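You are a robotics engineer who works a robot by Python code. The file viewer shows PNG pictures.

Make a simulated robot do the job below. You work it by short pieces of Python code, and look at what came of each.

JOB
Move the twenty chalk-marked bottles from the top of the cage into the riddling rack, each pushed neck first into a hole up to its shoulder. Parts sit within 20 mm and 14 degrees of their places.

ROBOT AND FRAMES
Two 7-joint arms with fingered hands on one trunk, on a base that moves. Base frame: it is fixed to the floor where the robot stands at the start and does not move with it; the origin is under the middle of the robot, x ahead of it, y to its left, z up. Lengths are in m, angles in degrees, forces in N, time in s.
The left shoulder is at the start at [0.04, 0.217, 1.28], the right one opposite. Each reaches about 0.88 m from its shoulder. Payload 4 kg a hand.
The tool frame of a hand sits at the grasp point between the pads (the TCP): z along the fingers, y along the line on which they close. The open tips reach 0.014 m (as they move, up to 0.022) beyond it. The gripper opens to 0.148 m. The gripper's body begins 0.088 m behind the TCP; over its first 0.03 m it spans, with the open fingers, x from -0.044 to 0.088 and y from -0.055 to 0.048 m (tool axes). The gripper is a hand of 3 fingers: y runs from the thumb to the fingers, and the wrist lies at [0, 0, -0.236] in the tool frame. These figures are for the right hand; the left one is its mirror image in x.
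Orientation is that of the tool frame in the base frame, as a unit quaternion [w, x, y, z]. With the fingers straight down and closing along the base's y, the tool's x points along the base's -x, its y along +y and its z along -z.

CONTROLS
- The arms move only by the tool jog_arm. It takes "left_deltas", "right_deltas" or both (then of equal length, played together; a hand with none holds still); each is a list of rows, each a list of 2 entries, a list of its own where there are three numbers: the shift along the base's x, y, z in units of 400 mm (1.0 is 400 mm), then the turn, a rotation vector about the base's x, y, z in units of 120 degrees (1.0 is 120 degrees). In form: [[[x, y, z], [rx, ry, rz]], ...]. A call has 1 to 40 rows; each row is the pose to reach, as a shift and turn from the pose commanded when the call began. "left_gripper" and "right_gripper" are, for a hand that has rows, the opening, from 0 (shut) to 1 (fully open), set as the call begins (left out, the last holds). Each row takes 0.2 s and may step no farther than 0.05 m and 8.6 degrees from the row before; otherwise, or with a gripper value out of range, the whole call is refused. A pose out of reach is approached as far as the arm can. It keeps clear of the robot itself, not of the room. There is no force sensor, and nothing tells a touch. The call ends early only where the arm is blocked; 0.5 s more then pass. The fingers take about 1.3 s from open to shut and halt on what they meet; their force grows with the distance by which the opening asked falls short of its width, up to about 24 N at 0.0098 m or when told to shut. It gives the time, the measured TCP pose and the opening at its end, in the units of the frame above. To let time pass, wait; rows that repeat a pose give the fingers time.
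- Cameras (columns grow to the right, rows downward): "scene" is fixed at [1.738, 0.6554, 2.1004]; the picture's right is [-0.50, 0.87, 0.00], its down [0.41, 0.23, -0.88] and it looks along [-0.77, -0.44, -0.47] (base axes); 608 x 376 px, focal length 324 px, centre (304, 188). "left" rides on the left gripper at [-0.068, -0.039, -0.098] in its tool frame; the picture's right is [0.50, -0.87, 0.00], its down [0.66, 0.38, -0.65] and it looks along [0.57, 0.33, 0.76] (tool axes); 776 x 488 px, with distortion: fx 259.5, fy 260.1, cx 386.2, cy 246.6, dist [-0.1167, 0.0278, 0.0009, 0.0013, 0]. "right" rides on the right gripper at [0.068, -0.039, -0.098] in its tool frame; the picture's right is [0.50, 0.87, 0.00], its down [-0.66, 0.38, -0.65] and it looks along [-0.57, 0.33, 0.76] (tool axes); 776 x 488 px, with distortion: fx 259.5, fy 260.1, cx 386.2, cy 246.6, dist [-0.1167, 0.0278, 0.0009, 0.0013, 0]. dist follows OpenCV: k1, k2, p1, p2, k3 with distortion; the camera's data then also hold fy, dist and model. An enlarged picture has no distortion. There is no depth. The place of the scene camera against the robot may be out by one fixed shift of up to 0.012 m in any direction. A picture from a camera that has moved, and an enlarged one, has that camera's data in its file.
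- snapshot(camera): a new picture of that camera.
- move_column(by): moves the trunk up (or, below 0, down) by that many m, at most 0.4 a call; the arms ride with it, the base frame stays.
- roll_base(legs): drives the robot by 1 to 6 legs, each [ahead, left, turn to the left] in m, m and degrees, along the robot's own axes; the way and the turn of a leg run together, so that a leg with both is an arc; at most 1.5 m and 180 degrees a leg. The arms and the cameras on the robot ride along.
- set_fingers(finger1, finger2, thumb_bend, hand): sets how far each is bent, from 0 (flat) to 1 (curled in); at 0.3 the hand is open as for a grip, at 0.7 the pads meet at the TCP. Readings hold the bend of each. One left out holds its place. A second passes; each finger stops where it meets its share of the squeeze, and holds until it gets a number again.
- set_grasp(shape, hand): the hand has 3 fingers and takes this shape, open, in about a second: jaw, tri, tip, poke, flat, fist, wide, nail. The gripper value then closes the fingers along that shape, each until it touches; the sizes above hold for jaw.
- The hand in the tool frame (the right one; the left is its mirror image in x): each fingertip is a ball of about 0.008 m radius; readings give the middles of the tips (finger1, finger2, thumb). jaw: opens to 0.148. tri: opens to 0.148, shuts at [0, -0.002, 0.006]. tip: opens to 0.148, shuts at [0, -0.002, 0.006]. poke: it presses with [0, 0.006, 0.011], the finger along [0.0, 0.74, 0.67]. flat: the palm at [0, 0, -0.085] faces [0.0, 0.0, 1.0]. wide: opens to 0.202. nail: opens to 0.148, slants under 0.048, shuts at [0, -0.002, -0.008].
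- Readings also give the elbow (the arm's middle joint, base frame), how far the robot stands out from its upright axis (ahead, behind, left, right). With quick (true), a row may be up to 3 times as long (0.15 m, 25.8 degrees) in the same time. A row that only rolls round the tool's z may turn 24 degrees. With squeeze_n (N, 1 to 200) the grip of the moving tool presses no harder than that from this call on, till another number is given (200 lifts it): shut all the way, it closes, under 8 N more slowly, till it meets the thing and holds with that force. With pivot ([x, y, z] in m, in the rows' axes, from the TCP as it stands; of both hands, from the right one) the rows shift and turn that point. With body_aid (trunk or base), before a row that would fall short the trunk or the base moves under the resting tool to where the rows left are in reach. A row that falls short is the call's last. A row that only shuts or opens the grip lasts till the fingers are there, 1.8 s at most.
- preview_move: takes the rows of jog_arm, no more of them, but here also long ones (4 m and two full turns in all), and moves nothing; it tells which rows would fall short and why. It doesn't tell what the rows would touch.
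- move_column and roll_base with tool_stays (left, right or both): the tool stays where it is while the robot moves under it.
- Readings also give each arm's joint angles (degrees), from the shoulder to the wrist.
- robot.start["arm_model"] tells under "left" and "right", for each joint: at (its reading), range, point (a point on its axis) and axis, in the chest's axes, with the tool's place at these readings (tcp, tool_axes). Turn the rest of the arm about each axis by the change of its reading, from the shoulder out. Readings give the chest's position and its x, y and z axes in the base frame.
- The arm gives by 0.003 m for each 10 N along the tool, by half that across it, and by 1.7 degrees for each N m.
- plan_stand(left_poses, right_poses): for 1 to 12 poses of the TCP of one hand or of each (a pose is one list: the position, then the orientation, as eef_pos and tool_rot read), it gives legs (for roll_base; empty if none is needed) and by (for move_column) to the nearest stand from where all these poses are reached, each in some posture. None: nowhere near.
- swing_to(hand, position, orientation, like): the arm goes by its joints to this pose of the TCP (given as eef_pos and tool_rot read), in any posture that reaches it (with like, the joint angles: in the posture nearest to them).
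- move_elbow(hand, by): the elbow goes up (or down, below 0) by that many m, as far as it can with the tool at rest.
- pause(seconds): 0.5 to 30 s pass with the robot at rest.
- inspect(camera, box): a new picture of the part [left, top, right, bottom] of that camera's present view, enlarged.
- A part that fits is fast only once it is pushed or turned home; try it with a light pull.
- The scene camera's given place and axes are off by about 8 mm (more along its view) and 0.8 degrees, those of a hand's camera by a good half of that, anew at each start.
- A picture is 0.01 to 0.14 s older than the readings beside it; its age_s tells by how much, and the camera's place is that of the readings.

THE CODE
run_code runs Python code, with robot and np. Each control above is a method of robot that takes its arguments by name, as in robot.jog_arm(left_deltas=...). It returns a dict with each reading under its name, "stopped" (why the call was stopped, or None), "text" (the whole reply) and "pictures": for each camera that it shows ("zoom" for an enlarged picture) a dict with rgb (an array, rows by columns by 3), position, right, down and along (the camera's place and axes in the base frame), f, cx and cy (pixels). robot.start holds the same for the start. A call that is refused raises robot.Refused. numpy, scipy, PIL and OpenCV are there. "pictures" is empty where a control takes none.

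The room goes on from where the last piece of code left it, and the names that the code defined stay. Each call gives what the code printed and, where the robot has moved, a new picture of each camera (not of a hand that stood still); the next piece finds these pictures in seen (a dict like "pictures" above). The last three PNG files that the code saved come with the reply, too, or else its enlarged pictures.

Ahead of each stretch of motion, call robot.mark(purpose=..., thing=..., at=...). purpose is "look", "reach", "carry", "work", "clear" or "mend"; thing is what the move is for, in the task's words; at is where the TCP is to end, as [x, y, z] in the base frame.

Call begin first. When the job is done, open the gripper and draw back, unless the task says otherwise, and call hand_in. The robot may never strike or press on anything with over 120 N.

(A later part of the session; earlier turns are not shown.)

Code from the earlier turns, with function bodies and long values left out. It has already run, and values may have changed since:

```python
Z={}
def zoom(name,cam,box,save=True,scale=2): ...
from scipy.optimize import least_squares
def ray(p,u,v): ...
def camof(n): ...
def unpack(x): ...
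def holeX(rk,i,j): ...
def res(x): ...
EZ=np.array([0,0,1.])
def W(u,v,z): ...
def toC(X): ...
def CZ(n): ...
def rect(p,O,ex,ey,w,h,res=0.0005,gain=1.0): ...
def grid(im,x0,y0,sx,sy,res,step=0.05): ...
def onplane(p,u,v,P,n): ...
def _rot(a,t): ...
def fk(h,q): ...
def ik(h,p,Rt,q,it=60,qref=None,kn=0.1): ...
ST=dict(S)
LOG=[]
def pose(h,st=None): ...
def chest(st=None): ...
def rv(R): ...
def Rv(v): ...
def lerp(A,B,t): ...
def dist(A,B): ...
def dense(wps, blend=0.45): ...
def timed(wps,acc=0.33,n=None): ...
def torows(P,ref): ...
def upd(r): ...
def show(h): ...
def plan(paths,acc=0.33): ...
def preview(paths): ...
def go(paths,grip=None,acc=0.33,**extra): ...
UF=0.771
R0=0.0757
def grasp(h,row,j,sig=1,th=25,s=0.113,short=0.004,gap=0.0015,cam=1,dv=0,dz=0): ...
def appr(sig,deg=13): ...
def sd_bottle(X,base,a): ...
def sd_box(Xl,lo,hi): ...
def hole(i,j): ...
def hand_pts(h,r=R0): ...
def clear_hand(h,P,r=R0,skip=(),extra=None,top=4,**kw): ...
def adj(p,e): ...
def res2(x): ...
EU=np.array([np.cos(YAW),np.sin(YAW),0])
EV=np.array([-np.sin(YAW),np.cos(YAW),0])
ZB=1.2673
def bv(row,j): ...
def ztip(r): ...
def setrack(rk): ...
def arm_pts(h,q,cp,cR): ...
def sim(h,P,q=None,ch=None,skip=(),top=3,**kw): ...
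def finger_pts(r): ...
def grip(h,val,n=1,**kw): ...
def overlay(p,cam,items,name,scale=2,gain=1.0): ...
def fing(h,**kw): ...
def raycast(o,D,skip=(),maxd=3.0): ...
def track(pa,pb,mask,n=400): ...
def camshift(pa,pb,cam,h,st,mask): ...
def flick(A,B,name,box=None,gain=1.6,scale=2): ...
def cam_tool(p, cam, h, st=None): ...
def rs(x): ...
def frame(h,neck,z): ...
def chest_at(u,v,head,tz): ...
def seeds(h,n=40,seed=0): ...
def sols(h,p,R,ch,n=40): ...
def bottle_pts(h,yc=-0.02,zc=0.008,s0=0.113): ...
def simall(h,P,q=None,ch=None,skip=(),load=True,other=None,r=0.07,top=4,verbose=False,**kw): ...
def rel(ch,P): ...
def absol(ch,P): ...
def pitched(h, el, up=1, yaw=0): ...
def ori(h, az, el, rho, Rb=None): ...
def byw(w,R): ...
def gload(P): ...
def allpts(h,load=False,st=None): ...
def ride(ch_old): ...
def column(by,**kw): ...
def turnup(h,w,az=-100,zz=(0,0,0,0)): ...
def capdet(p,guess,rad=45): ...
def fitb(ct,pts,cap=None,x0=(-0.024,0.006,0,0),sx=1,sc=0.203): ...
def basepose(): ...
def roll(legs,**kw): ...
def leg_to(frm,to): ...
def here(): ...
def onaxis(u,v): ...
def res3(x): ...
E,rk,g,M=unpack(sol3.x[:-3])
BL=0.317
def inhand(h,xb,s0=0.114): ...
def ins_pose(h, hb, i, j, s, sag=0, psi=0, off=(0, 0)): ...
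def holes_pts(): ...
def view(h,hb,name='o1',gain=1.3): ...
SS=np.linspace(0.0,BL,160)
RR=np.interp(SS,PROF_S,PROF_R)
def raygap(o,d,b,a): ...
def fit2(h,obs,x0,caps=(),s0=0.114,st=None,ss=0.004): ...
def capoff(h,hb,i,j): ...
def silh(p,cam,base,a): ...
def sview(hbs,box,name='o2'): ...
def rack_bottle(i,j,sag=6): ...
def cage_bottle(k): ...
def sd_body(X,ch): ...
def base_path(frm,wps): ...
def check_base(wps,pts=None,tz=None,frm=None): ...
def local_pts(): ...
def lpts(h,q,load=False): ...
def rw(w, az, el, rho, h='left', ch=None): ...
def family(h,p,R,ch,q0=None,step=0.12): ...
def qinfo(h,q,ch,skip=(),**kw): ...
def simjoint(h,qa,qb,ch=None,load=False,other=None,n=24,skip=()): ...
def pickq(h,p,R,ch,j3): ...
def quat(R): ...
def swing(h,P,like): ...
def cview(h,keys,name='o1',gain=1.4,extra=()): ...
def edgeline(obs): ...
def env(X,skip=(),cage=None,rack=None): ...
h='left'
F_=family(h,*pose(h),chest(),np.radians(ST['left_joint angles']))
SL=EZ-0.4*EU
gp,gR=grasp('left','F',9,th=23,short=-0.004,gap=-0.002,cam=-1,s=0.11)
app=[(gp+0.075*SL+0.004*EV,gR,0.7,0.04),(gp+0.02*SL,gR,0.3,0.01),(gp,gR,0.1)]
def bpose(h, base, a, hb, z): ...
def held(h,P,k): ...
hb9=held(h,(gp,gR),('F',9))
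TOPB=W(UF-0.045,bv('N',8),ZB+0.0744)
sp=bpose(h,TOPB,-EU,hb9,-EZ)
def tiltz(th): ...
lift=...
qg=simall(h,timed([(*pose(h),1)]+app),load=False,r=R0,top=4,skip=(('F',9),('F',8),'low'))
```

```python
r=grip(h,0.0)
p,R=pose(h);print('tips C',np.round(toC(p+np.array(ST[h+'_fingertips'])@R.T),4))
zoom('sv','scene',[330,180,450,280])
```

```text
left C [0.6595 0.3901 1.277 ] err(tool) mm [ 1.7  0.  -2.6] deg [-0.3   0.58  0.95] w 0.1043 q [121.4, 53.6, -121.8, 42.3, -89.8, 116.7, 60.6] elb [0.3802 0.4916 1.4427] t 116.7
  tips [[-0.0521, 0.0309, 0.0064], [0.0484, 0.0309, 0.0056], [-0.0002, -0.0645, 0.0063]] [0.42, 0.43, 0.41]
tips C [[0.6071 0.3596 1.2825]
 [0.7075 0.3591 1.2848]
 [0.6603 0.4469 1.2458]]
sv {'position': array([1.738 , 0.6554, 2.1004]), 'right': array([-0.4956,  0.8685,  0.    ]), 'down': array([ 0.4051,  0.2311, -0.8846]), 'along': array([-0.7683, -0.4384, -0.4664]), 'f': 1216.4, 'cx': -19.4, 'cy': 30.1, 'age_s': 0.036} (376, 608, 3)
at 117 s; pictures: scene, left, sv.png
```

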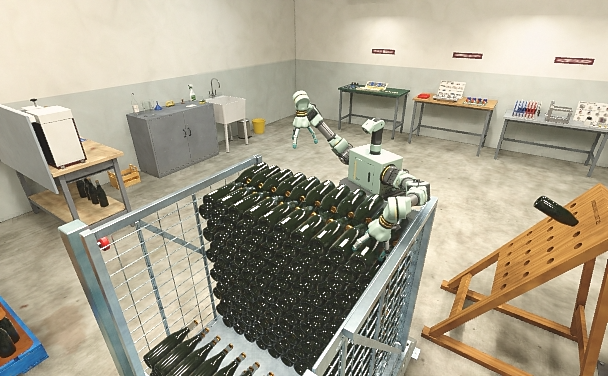

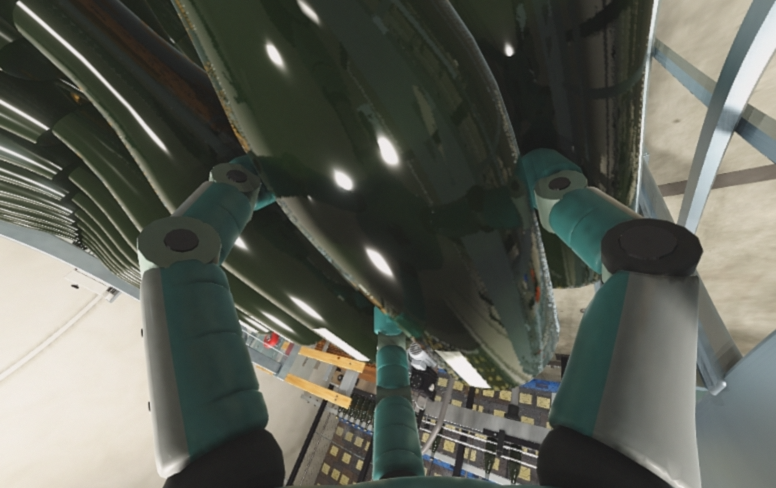

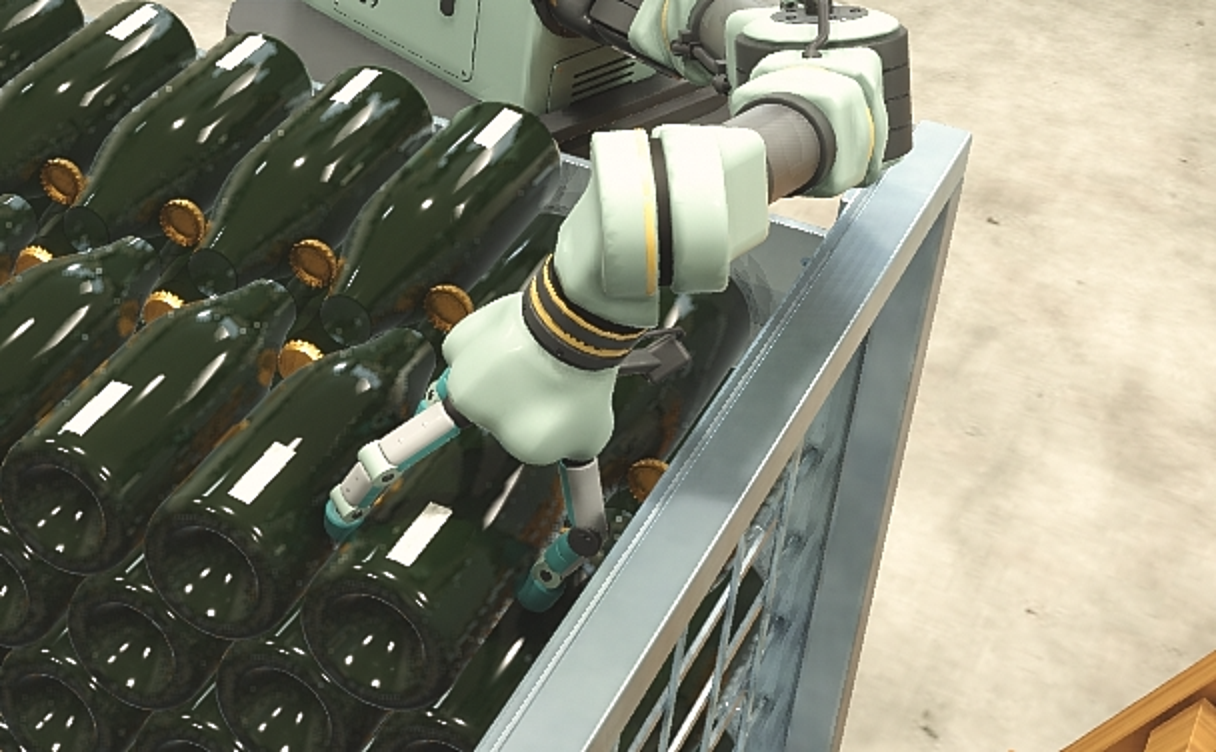

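```python
for i,l in enumerate(LOG):
    if 'left_fingertips' in l and (l['clock']<48 or l['clock']>110):
        p,R=pose('left',l);T=toC(p+np.array(l['left_fingertips'])@R.T)
        vb=bv('N',9) if l['clock']<100 else bv('F',9)
        d=T[:,1:]-[vb,ZB]
        print(i,l['clock'],l['left_gripper_width'],np.round(np.array(l['left_fingertips'])*1000).astype(int).tolist(),l['left_bend'],'tilt',round(np.degrees(np.arccos(-R[2,2])),1),'ang',np.round(np.degrees(np.arctan2(d[:,1],np.abs(d[:,0]))),1),'r',np.round(1000*np.hypot(*d.T),1))
```

```text
0 6.3 0.1345 [[-65, 37, 6], [66, 38, 6], [0, -76, 6]] [0.34, 0.33, 0.34] tilt 25.3 ang [73.5 73.1 37.3] r [107.1 107.5  90.3]
1 8.2 0.1345 [[-65, 37, 6], [66, 38, 6], [0, -76, 6]] [0.34, 0.33, 0.34] tilt 25.3 ang [73.  72.7 38.2] r [108.2 108.6  89.9]
2 10.1 0.1345 [[-65, 37, 6], [66, 38, 6], [0, -76, 6]] [0.34, 0.33, 0.34] tilt 24.8 ang [ 31.9  30.7 -18. ] r [55.5 55.8 58.5]
3 12.8 0.1037 [[-44, 30, 5], [49, 30, 6], [0, -67, 6]] [0.46, 0.43, 0.39] tilt 24.8 ang [ 31.7  30.5 -19.1] r [48.1 48.4 49.8]
4 14.0 0.0705 [[-16, 17, 1], [18, 18, 1], [0, -56, 5]] [0.64, 0.63, 0.45] tilt 24.6 ang [69.6 68.7 19.4] r [53.4 54.4 48.5]
5 15.4 0.1359 [[-65, 38, 6], [65, 37, 6], [0, -76, 6]] [0.33, 0.34, 0.34] tilt 24.9 ang [50.1 50.2  3.4] r [67.5 66.1 59.8]
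6 16.8 0.1353 [[-66, 37, 6], [65, 37, 6], [0, -75, 6]] [0.33, 0.34, 0.34] tilt 25.0 ang [ 29.6  29.5 -20.6] r [54.  54.6 58.2]
7 18.2 0.1077 [[-66, 37, 6], [65, 37, 6], [1, -66, 8]] [0.33, 0.34, 0.35] tilt 25.0 ang [ 28.5  28.7 -23.5] r [52.1 52.5 50.2]
8 19.6 0.1043 [[-65, 38, 6], [65, 37, 6], [1, -62, 7]] [0.34, 0.34, 0.36] tilt 24.9 ang [50.8 52.3  7. ] r [63.3 62.6 51.3]
9 21.8 0.1356 [[-66, 38, 6], [65, 37, 6], [0, -75, 6]] [0.33, 0.34, 0.33] tilt 24.7 ang [ 28.   29.4 -21.2] r [51.4 51.  60.8]
10 23.1 0.1054 [[-66, 38, 6], [65, 37, 6], [0, -63, 7]] [0.33, 0.34, 0.36] tilt 24.7 ang [ 26.7  27.5 -23.7] r [49.7 48.7 51. ]
11 24.2 0.0989 [[-56, 34, 7], [54, 32, 6], [0, -65, 7]] [0.39, 0.4, 0.38] tilt 24.8 ang [ 25.9  28.2 -23.7] r [47.3 45.4 51.3]
12 26.1 0.0943 [[-52, 30, 8], [52, 30, 6], [0, -66, 7]] [0.42, 0.42, 0.42] tilt 25.1 ang [38.8 42.  -9.9] r [49.2 49.1 50.1]
13 27.7 0.1347 [[-66, 38, 6], [66, 39, 6], [0, -75, 6]] [0.34, 0.33, 0.34] tilt 25.0 ang [ 37.6  37.4 -12. ] r [58.4 59.4 57.3]
14 28.9 0.134 [[-66, 37, 6], [66, 39, 6], [0, -75, 6]] [0.33, 0.33, 0.34] tilt 23.7 ang [ 26.4  26.  -21.4] r [49.8 52.2 62.1]
15 32.3 0.0879 [[-36, 32, 4], [35, 31, 5], [0, -66, 6]] [0.49, 0.5, 0.42] tilt 23.9 ang [ 23.7  22.8 -26. ] r [47.5 47.5 49.6]
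16 33.8 0.0871 [[-36, 27, 6], [36, 27, 6], [0, -70, 5]] [0.5, 0.5, 0.41] tilt 24.5 ang [ 28.9  29.2 -19.8] r [45.4 45.6 51.7]
17 35.2 0.0862 [[-35, 24, 6], [36, 22, 6], [0, -73, 4]] [0.51, 0.51, 0.4] tilt 24.6 ang [54.  55.4  7.2] r [56.6 55.1 57.2]
18 47.2 0.0862 [[-34, 24, 6], [36, 22, 6], [0, -73, 4]] [0.52, 0.51, 0.4] tilt 24.2 ang [54.8 55.2  8.1] r [56.9 55.4 57.4]
35 111.1 0.1479 [[-71, 41, 6], [70, 41, 5], [1, -82, 6]] [0.3, 0.29, 0.3] tilt 23.8 ang [58.8 58.6 86.6] r [233.3 232.8 149.3]
36 114.4 0.1343 [[-65, 38, 6], [65, 35, 6], [0, -76, 6]] [0.34, 0.34, 0.34] tilt 23.1 ang [ 22.7  24.9 -22. ] r [50.6 47.8 62.9]
37 116.7 0.1043 [[-52, 31, 6], [48, 31, 6], [0, -64, 6]] [0.42, 0.43, 0.41] tilt 23.2 ang [ 20.3  22.9 -24.8] r [43.6 45.  51.1]
at 117 s; pictures: none, as the robot has not moved
```

```python
robot.mark(purpose='carry',thing='chalk-marked bottle 2',at=list(map(float,sp[0])))
p,R=pose(h)
r=go({h:[(p+0.03*SL-0.002*EV,R,0.25)]},acc=0.15);print(ST[h+'_fingertips'],ST[h+'_bend'])
zoom('sv','scene',[330,180,450,280])
```

```text
left C [0.65   0.3877 1.3024] err(tool) mm [ 4.1 -1.4  1.7] deg [-0.34 -0.31  0.18] w 0.0975 q [125.6, 53.6, -123.3, 43.8, -91.7, 121.2, 60.8] elb [0.3691 0.4944 1.4578] t 118.3
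[[-0.0455, 0.0265, 0.0068], [0.0455, 0.022, 0.007], [0.0005, -0.0713, 0.0043]] [0.46, 0.47, 0.4]
sv {'position': array([1.738 , 0.6554, 2.1004]), 'right': array([-0.4956,  0.8685,  0.    ]), 'down': array([ 0.4051,  0.2311, -0.8846]), 'along': array([-0.7683, -0.4384, -0.4664]), 'f': 1216.4, 'cx': -19.4, 'cy': 30.1, 'age_s': 0.084} (376, 608, 3)
at 118 s; pictures: scene, left, sv.png
```

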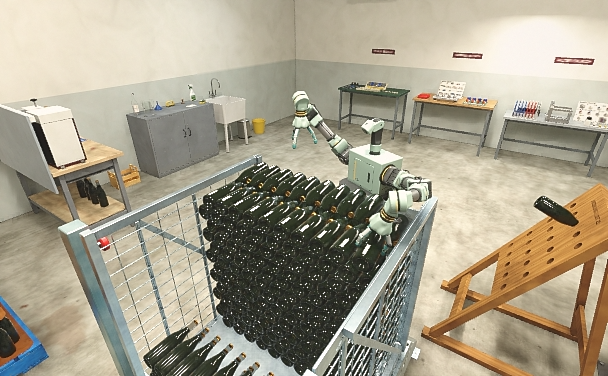

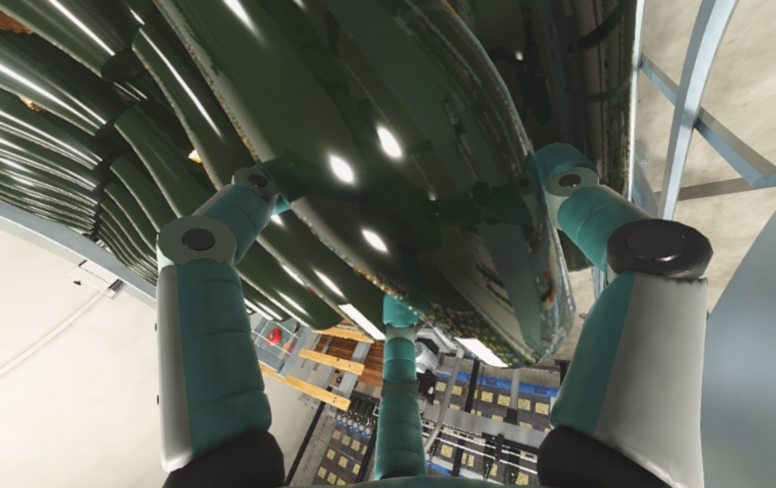

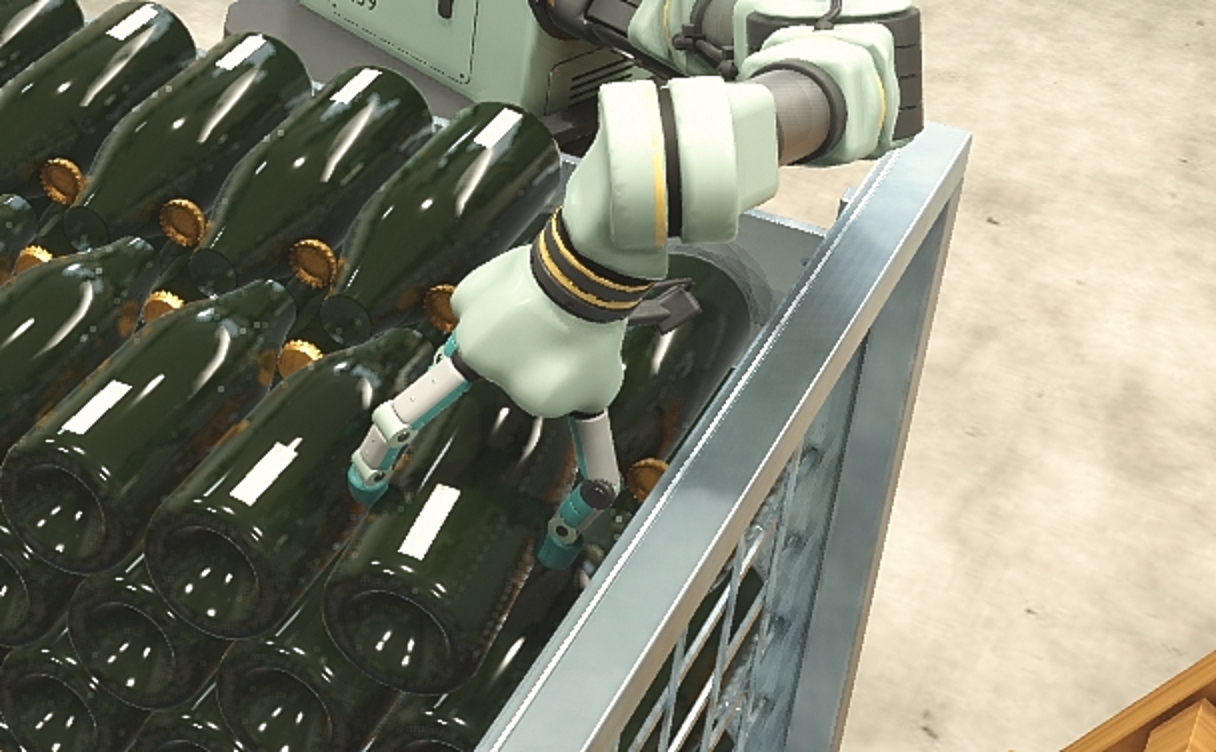

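```python
p,R=pose(h)
pic=view(h,hb9,'o1',gain=1.8)
zoom('sv','scene',[345,225,410,280],save=False)
overlay(Z['sv'],'S',[(silh(Z['sv'],'S',p+R@hb9[0],R@hb9[1]),(255,0,0)),(silh(Z['sv'],'S',*cage_bottle(('F',9))),(0,255,255))],'o2',gain=1.6)
```

```text
sv {'position': array([1.738 , 0.6554, 2.1004]), 'right': array([-0.4956,  0.8685,  0.    ]), 'down': array([ 0.4051,  0.2311, -0.8846]), 'along': array([-0.7683, -0.4384, -0.4664]), 'f': 2211.7, 'cx': -198.5, 'cy': -252.9, 'age_s': 0.084} (376, 608, 3)
at 118 s; pictures: o1.png, o2.png
```

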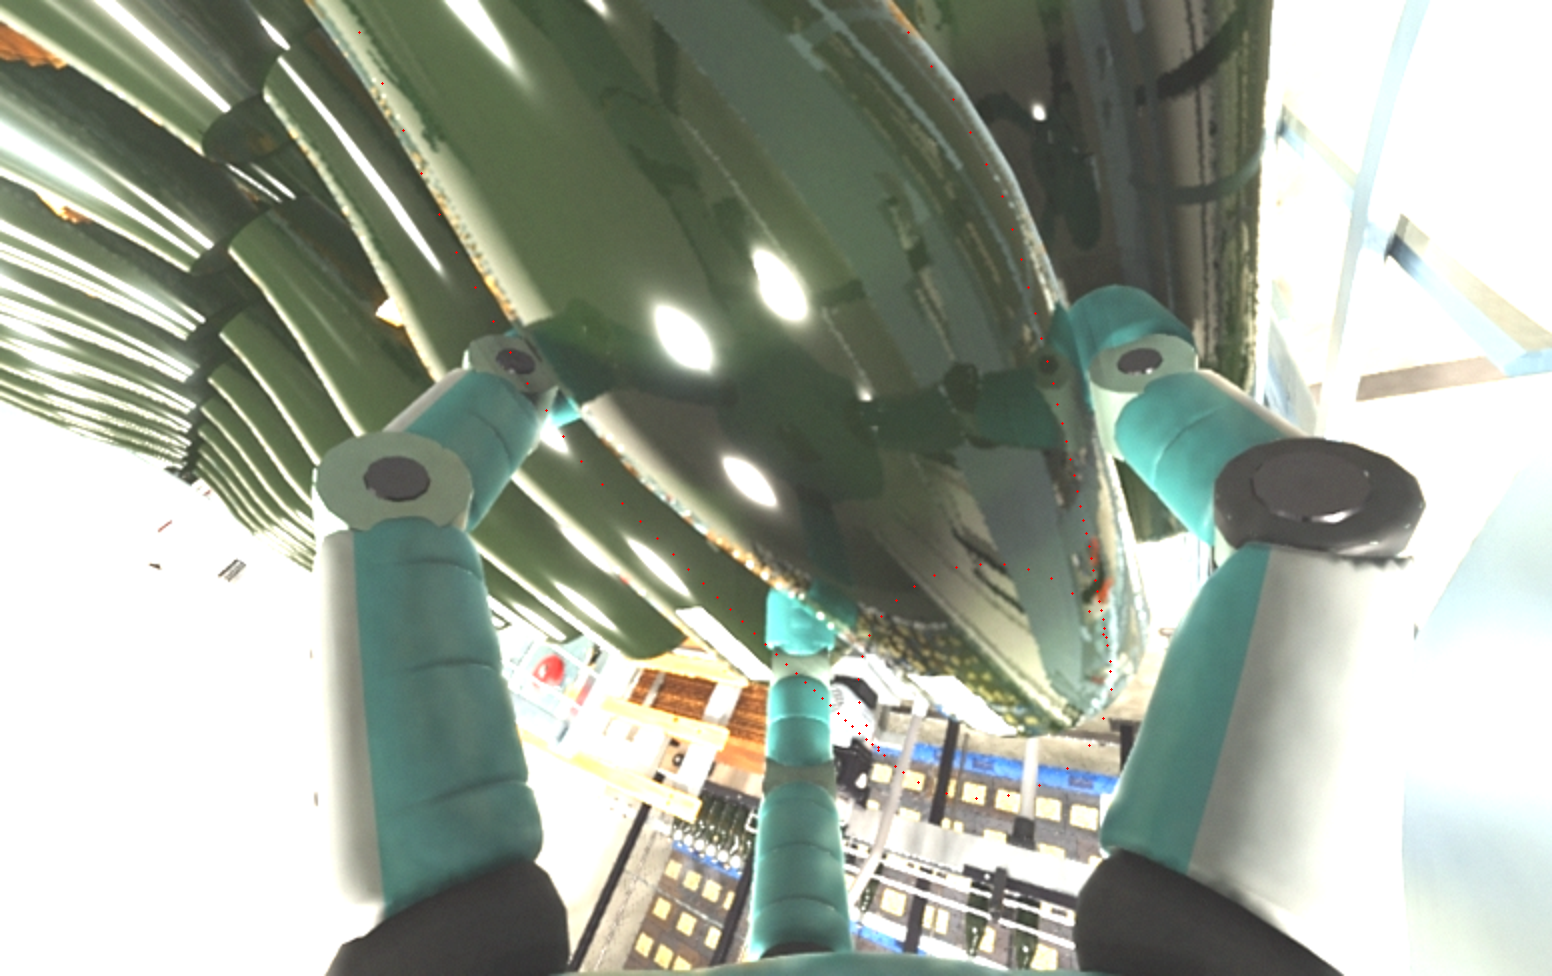

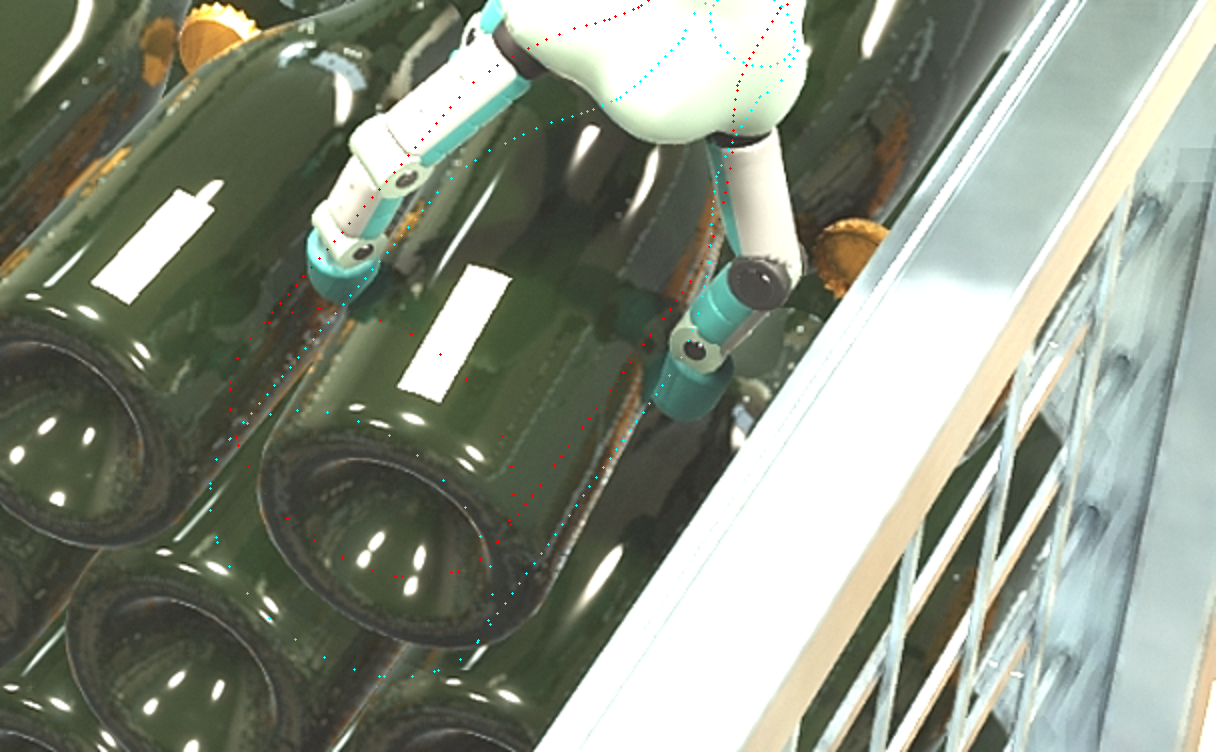

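```python
def fitw(obs,b0,a0,wb=0.02):
    # world pose of a bottle from silhouette points; obs: (picture, camera letter, points)
    rays=[(*ray(adj(p_,E[c]),u,v),) for p_,c,pts in obs for u,v in pts]
    e1=np.cross(a0,EZ);e1/=np.linalg.norm(e1);e2=np.cross(e1,a0)
    def un(x):
        a=a0+e1*x[3]+e2*x[4];a=a/np.linalg.norm(a);return b0+a0*(0.11+x[0])+e1*x[1]+e2*x[2]-a*0.11,a
    def rs(x):
        b,a=un(x);return [raygap(o,d,b,a)*1000 for o,d in rays]+[x[0]/wb]
    s=least_squares(rs,np.zeros(5)+1e-4,x_scale=[.001,.001,.001,.005,.005],diff_step=None,loss='soft_l1');b,a=un(s.x)
    print('base',np.round(toC(b),4),'s=.11',np.round(toC(b+0.11*a),4),'axis',np.round(toC(a),3),'res',np.round(s.fun,1));return b,a
print(SS[:3],SS[-3:],len(SS),RR[:4])
b_,a_=fitw([(pic,'L',np.array([(305,0),(400,140),(480,280),(620,457),(720,548),(860,645),(895,0),(980,120),(1040,245),(1130,520),(1148,610)])/2),(Z['sv'],'S',np.array([(300,380),(345,310),(600,495),(640,410),(450,647),(258,490)])/2)],*cage_bottle(('F',9)))
print('tool',np.round((b_+0.11*a_-p)@R,4),np.round(a_@R,3))
T=p+np.array(ST[h+'_fingertips'])@R.T
for t in T:
    d=t-b_;s_=d@a_;rad=d-s_*a_;print('s',round(s_,3),'r',round(np.linalg.norm(rad),4),'dir',np.round(toC(rad)/np.linalg.norm(rad),2),np.round(rad@R/np.linalg.norm(rad),2))
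for j in(9,10):
    print([round(float(np.linalg.norm((toC(b_+s*a_)-[0,bv('N',j),ZB-0.0744])[1:])),4) for s in(0.01,0.08,0.15)])
```

```text
[0.    0.002 0.004] [0.313 0.315 0.317] 160 [0.039  0.0404 0.0419 0.0433]
base [0.7733 0.4155 1.2902] s=.11 [0.6635 0.408  1.2919] axis [-0.998 -0.069  0.016] res [10.   8.6  7.2  1.5 -1.4 -8.1  1.1  0.2 -2.3 -1.2 -2.  -2.5 -2.   1.6 -0.3  4.  -0.3 -0.1]
tool [ 0.0136 -0.0228  0.0016] [-0.997  0.07   0.017]
s 0.172 r 0.0452 dir [ 0.07 -0.95  0.31] [0.07 0.99 0.09]
s 0.081 r 0.0472 dir [ 0.07 -0.96  0.28] [0.07 0.99 0.12]
s 0.12 r 0.0494 dir [-0.07  0.9  -0.44] [-0.07 -1.    0.05]
[0.1152, 0.1137, 0.1124]
[0.1027, 0.1053, 0.1081]
at 118 s; pictures: none, as the robot has not moved
```

```python
def raygap(o,d,b,a):
    tc=(b+0.15*a-o)@d;t=np.linspace(max(0.01,tc-0.22),tc+0.22,881);X=o+t[:,None]*d-b;s=X@a;r=np.linalg.norm(X-s[:,None]*a,axis=1)
    dr=r-np.interp(s,SS,RR);ds=np.maximum(-s,s-BL)
    return np.where(ds>0,np.where(dr>0,np.hypot(dr,ds),ds),np.maximum(dr,ds)).min()
def fitw(obs,b0,a0,wb=0.02,caps=(),x0=None):
    rays=[(*ray(adj(p_,E[c]),u,v),) for p_,c,pts in obs for u,v in pts]
    e1=np.cross(a0,EZ);e1/=np.linalg.norm(e1);e2=np.cross(e1,a0)
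    def un(x):
        a=a0+e1*x[3]*0.01+e2*x[4]*0.01;a=a/np.linalg.norm(a);return b0+a0*(0.11+x[0]*0.001)+e1*x[1]*0.001+e2*x[2]*0.001-a*0.11,a
    def rs(x):
        b,a=un(x-100);r=[raygap(o,d,b,a)*1000 for o,d in rays]+[(x[0]-100)*0.001/wb]
        for p_,c,uv in caps:
            o,d=ray(adj(p_,E[c]),*uv);r+=list(np.cross(b+a*(BL-0.003)-o,d)*1000)
        return r
    s=least_squares(rs,np.zeros(5)+100+(0 if x0 is None else np.array(x0)),diff_step=2e-3,loss='soft_l1');b,a=un(s.x-100)
    print('base',np.round(toC(b),4),'s=.11',np.round(toC(b+0.11*a),4),'axis',np.round(toC(a),3),'res',np.round(s.fun,1));return b,a
b_,a_=fitw([(pic,'L',np.array([(305,0),(400,140),(480,280),(620,457),(720,548),(860,645),(895,0),(980,120),(1040,245),(1130,520),(1148,610)])/2),(Z['sv'],'S',np.array([(300,380),(345,310),(600,495),(640,410),(450,647),(258,490)])/2)],*cage_bottle(('F',9)),x0=[10,8,15,0,10])
print('tool',np.round((b_+0.11*a_-p)@R,4),np.round(a_@R,3))
def tipinfo(h,b_,a_):
    p,R=pose(h);T=p+np.array(ST[h+'_fingertips'])@R.T
    for t in T:
        d=t-b_;s_=d@a_;rad=d-s_*a_;print('s',round(s_,3),'r',round(np.linalg.norm(rad),4),'dir',np.round(toC(rad)/np.linalg.norm(rad),2),np.round(rad@R/np.linalg.norm(rad),2))
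tipinfo(h,b_,a_)
for j in(9,10):
    print([round(float(np.linalg.norm((toC(b_+s*a_)-[0,bv('N',j),ZB-0.0744])[1:])),4) for s in(0.01,0.08,0.15)])
overlay(pic,'L',[(silh(pic,'L',b_,a_),(255,0,0))],'o1',gain=1.8,scale=1);overlay(Z['sv'],'S',[(silh(Z['sv'],'S',b_,a_),(255,0,0))],'o2',gain=1.6,scale=1)
```

```text
base [0.7603 0.4111 1.2705] s=.11 [0.6515 0.4043 1.2858] axis [-0.988 -0.062  0.139] res [-0.1 -0.2  0.1 -0.3  1.1 -0.2  0.3 -0.3 -0.3  0.3 -0.6  0.5 -0.3  0.9  0.   0.1 -0.2  0.5]
tool [ 0.0016 -0.0218  0.0087] [-0.989  0.112 -0.099]
s 0.162 r 0.0428 dir [ 0.1  -0.94  0.32] [0.11 0.99 0.07]
s 0.072 r 0.0488 dir [ 0.12 -0.86  0.49] [ 0.12  0.99 -0.11]
s 0.106 r 0.0495 dir [-0.1   0.95 -0.3 ] [-0.1  -0.99 -0.1 ]
[0.0975, 0.1033, 0.1097]
[0.0871, 0.0978, 0.1084]
at 118 s; pictures: o1.png, o2.png
```

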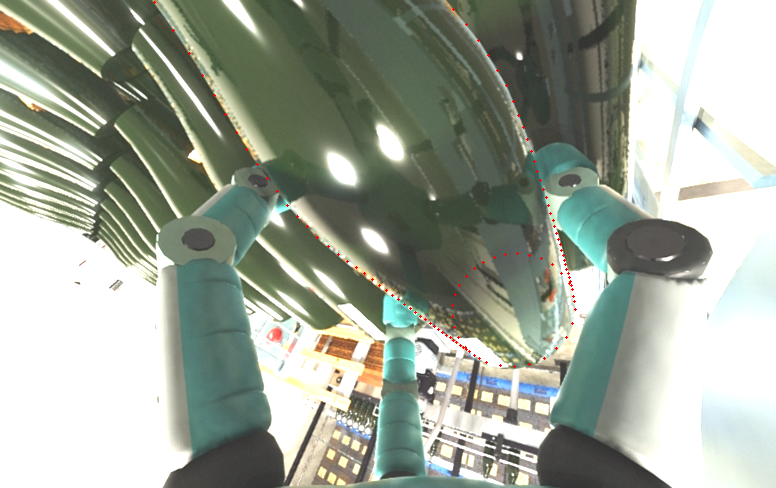

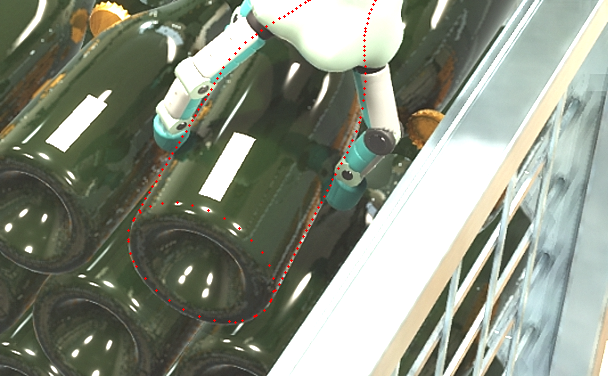

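```python
hb9=((b_-p)@R,a_@R);pic0=pic
r=go({h:[(p+0.018*SL-0.002*EV,R,0.15)]},acc=0.1);print(ST[h+'_fingertips'],ST[h+'_bend'])
p,R=pose(h)
pic=view(h,hb9,'o1',gain=1.8)
zoom('sv','scene',[345,225,410,280],save=False)
overlay(Z['sv'],'S',[(silh(Z['sv'],'S',p+R@hb9[0],R@hb9[1]),(255,0,0))],'o2',gain=1.6)
```

```text
left C [0.644  0.3873 1.323 ] err(tool) mm [ 5.4 -1.9 -1.2] deg [0.04 0.15 0.16] w 0.095 q [128.5, 53.3, -123.9, 44.9, -93.1, 122.7, 61.7] elb [0.3663 0.4925 1.4702] t 119.8
[[-0.0443, 0.0248, 0.0069], [0.0466, 0.0154, 0.0061], [0.0005, -0.0713, 0.0043]] [0.47, 0.48, 0.4]
sv {'position': array([1.738 , 0.6554, 2.1004]), 'right': array([-0.4956,  0.8685,  0.    ]), 'down': array([ 0.4051,  0.2311, -0.8846]), 'along': array([-0.7683, -0.4384, -0.4664]), 'f': 2211.7, 'cx': -198.5, 'cy': -252.9, 'age_s': 0.065} (376, 608, 3)
at 120 s; pictures: scene, left, o1.png, o2.png
```

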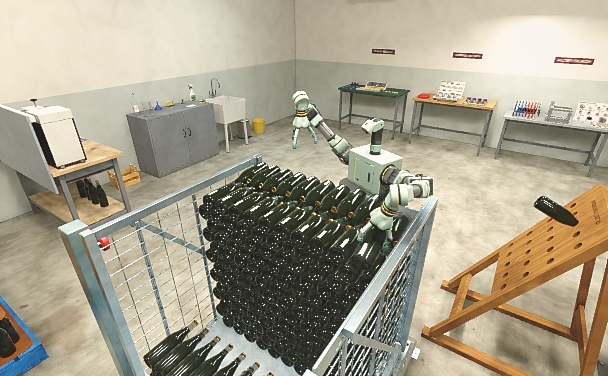

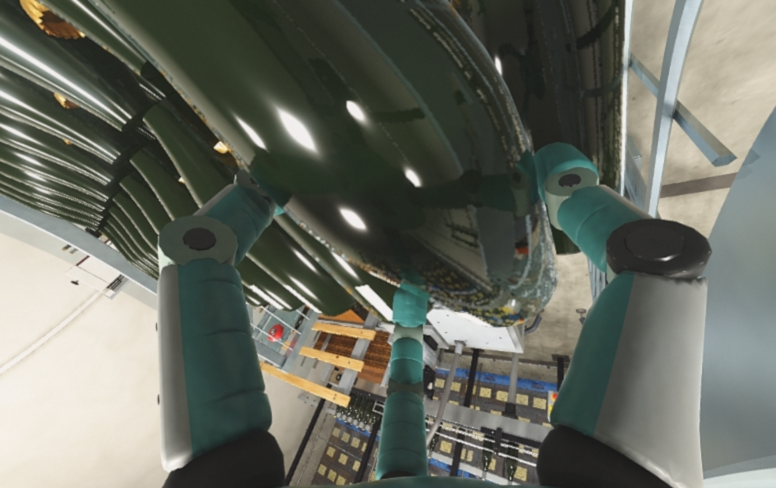

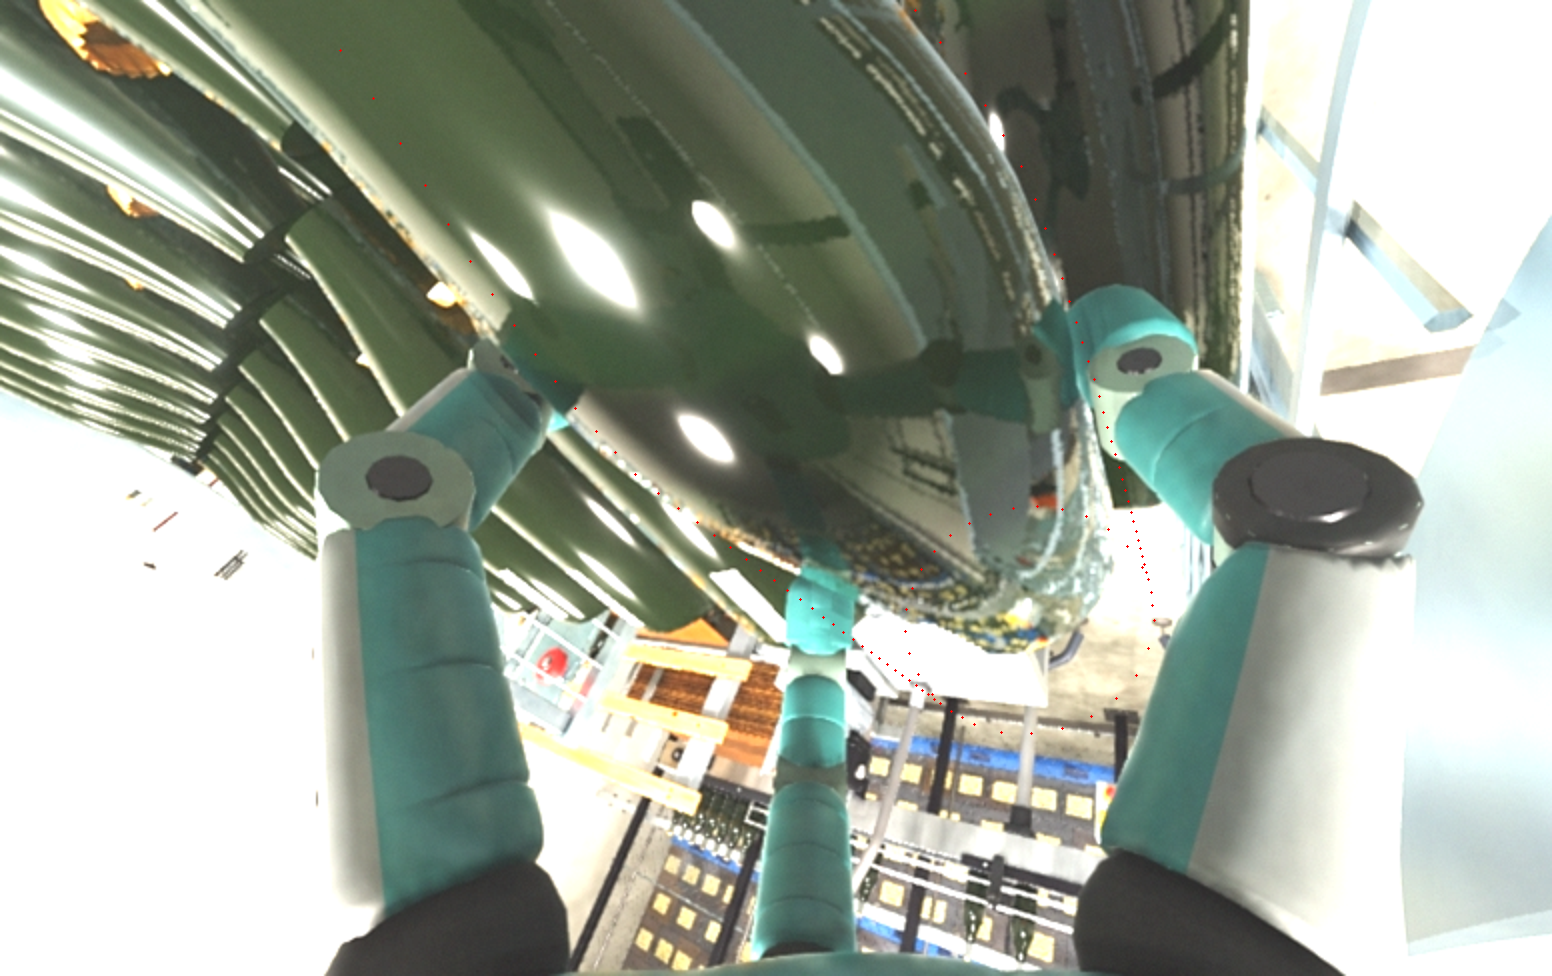

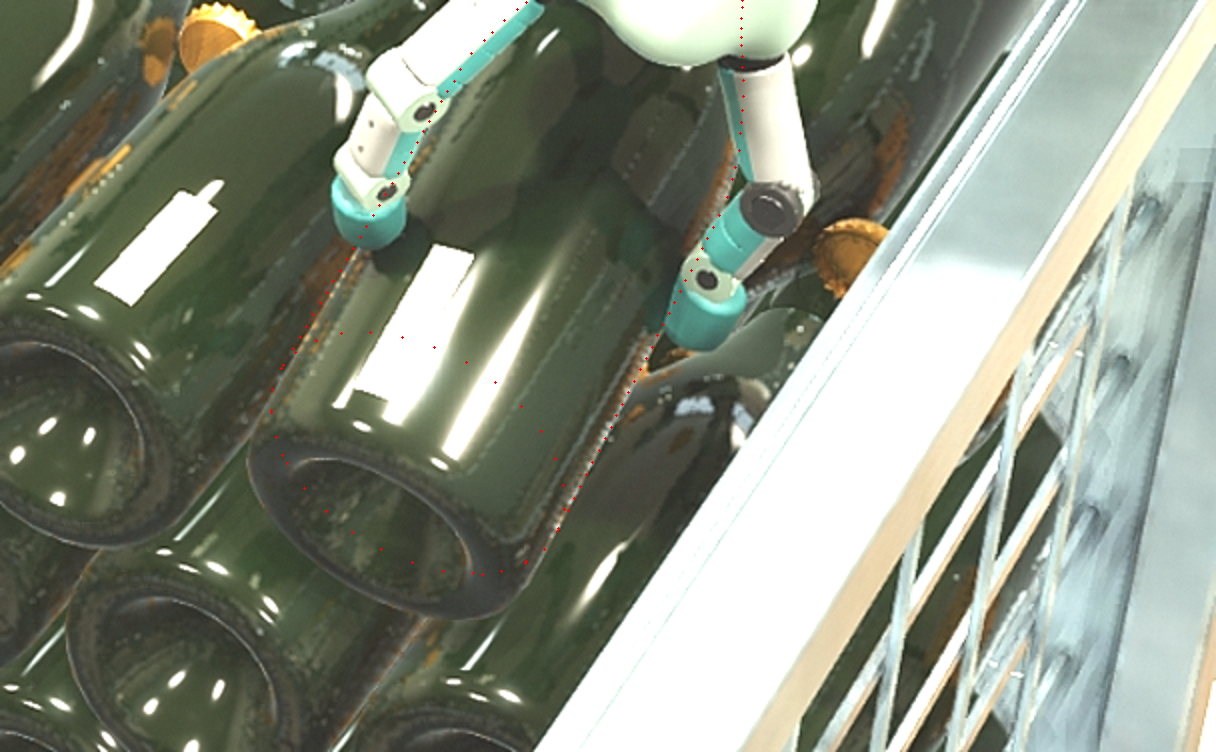

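```python
b_,a_=fitw([(pic,'L',np.array([(195,0),(310,130),(430,265),(620,455),(720,530),(895,603),(1000,655),(900,0),(975,110),(1040,240),(1108,540)])/2),(Z['sv'],'S',np.array([(280,395),(335,290),(570,500),(640,370),(450,618),(248,465)])/2)],b_,a_,x0=[0,0,10,0,15])
print('tool',np.round((b_+0.11*a_-p)@R,4),np.round(a_@R,3));tipinfo(h,b_,a_)
for j in(9,10):
    print([round(float(np.linalg.norm((toC(b_+s*a_)-[0,bv('N',j),ZB-0.0744])[1:])),4) for s in(0.01,0.08,0.15)])
overlay(pic,'L',[(silh(pic,'L',b_,a_),(255,0,0))],'o1',gain=1.8,scale=1)
```

```text
base [0.7482 0.4018 1.2616] s=.11 [0.6444 0.4009 1.2981] axis [-0.943 -0.008  0.332] res [-0.3  0.5  0.2 -0.8  0.8 -2.   2.6  0.4 -0.6 -0.2 -3.1 -1.7 -0.5 -0.2  0.6 -0.3  0.5  0.4]
tool [ 0.0004 -0.0222  0.0177] [-0.942  0.137 -0.306]
s 0.162 r 0.0404 dir [ 0.1  -0.96  0.27] [0.1  0.99 0.13]
s 0.075 r 0.0497 dir [ 0.27 -0.61  0.74] [ 0.27  0.85 -0.45]
s 0.107 r 0.0508 dir [-0.05  0.99 -0.11] [-0.05 -0.96 -0.28]
[0.0868, 0.1066, 0.1276]
[0.0852, 0.1059, 0.1274]
at 120 s; pictures: o1.png
```

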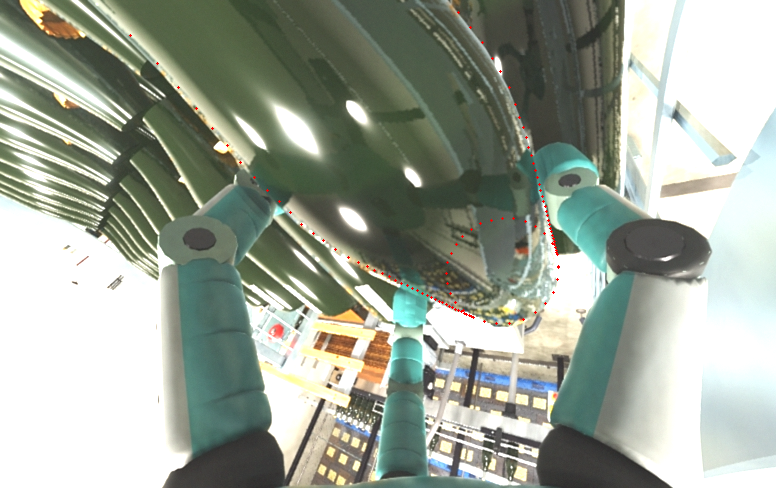

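```python
p,R=pose(h)
tgt=p+0.010*EU-0.031*EZ+0.001*EV
robot.mark(purpose='mend',thing='chalk-marked bottle 2',at=list(map(float,tgt)))
r=go({h:[(tgt,R,0.15)]},acc=0.1);print(ST[h+'_fingertips'],ST[h+'_bend'])
p,R=pose(h)
pic=robot.snapshot(camera=h)['pictures'][h]
bb=(W(0.762,bv('F',9),ZB),-EU)
overlay(pic,'L',[(silh(pic,'L',*bb),(255,0,0))],'o1',gain=1.8)
zoom('sv','scene',[345,225,410,280],save=False)
overlay(Z['sv'],'S',[(silh(Z['sv'],'S',*bb),(255,0,0)),(silh(Z['sv'],'S',*cage_bottle(('F',8))),(0,255,255))],'o2',gain=1.6)
```

```text
left C [0.6515 0.3856 1.3   ] err(tool) mm [ 3.2  3.7 -7.5] deg [0.1  1.88 0.86] w 0.0979 q [125.0, 54.7, -121.4, 46.6, -91.7, 116.9, 64.3] elb [0.3711 0.4986 1.454 ] t 121.6
[[-0.0464, 0.0237, 0.007], [0.0459, 0.0215, 0.0062], [-0.0004, -0.0702, 0.0051]] [0.46, 0.47, 0.4]
sv {'position': array([1.738 , 0.6554, 2.1004]), 'right': array([-0.4956,  0.8685,  0.    ]), 'down': array([ 0.4051,  0.2311, -0.8846]), 'along': array([-0.7683, -0.4384, -0.4664]), 'f': 2211.7, 'cx': -198.5, 'cy': -252.9, 'age_s': 0.046} (376, 608, 3)
at 122 s; pictures: scene, left, o1.png, o2.png
```

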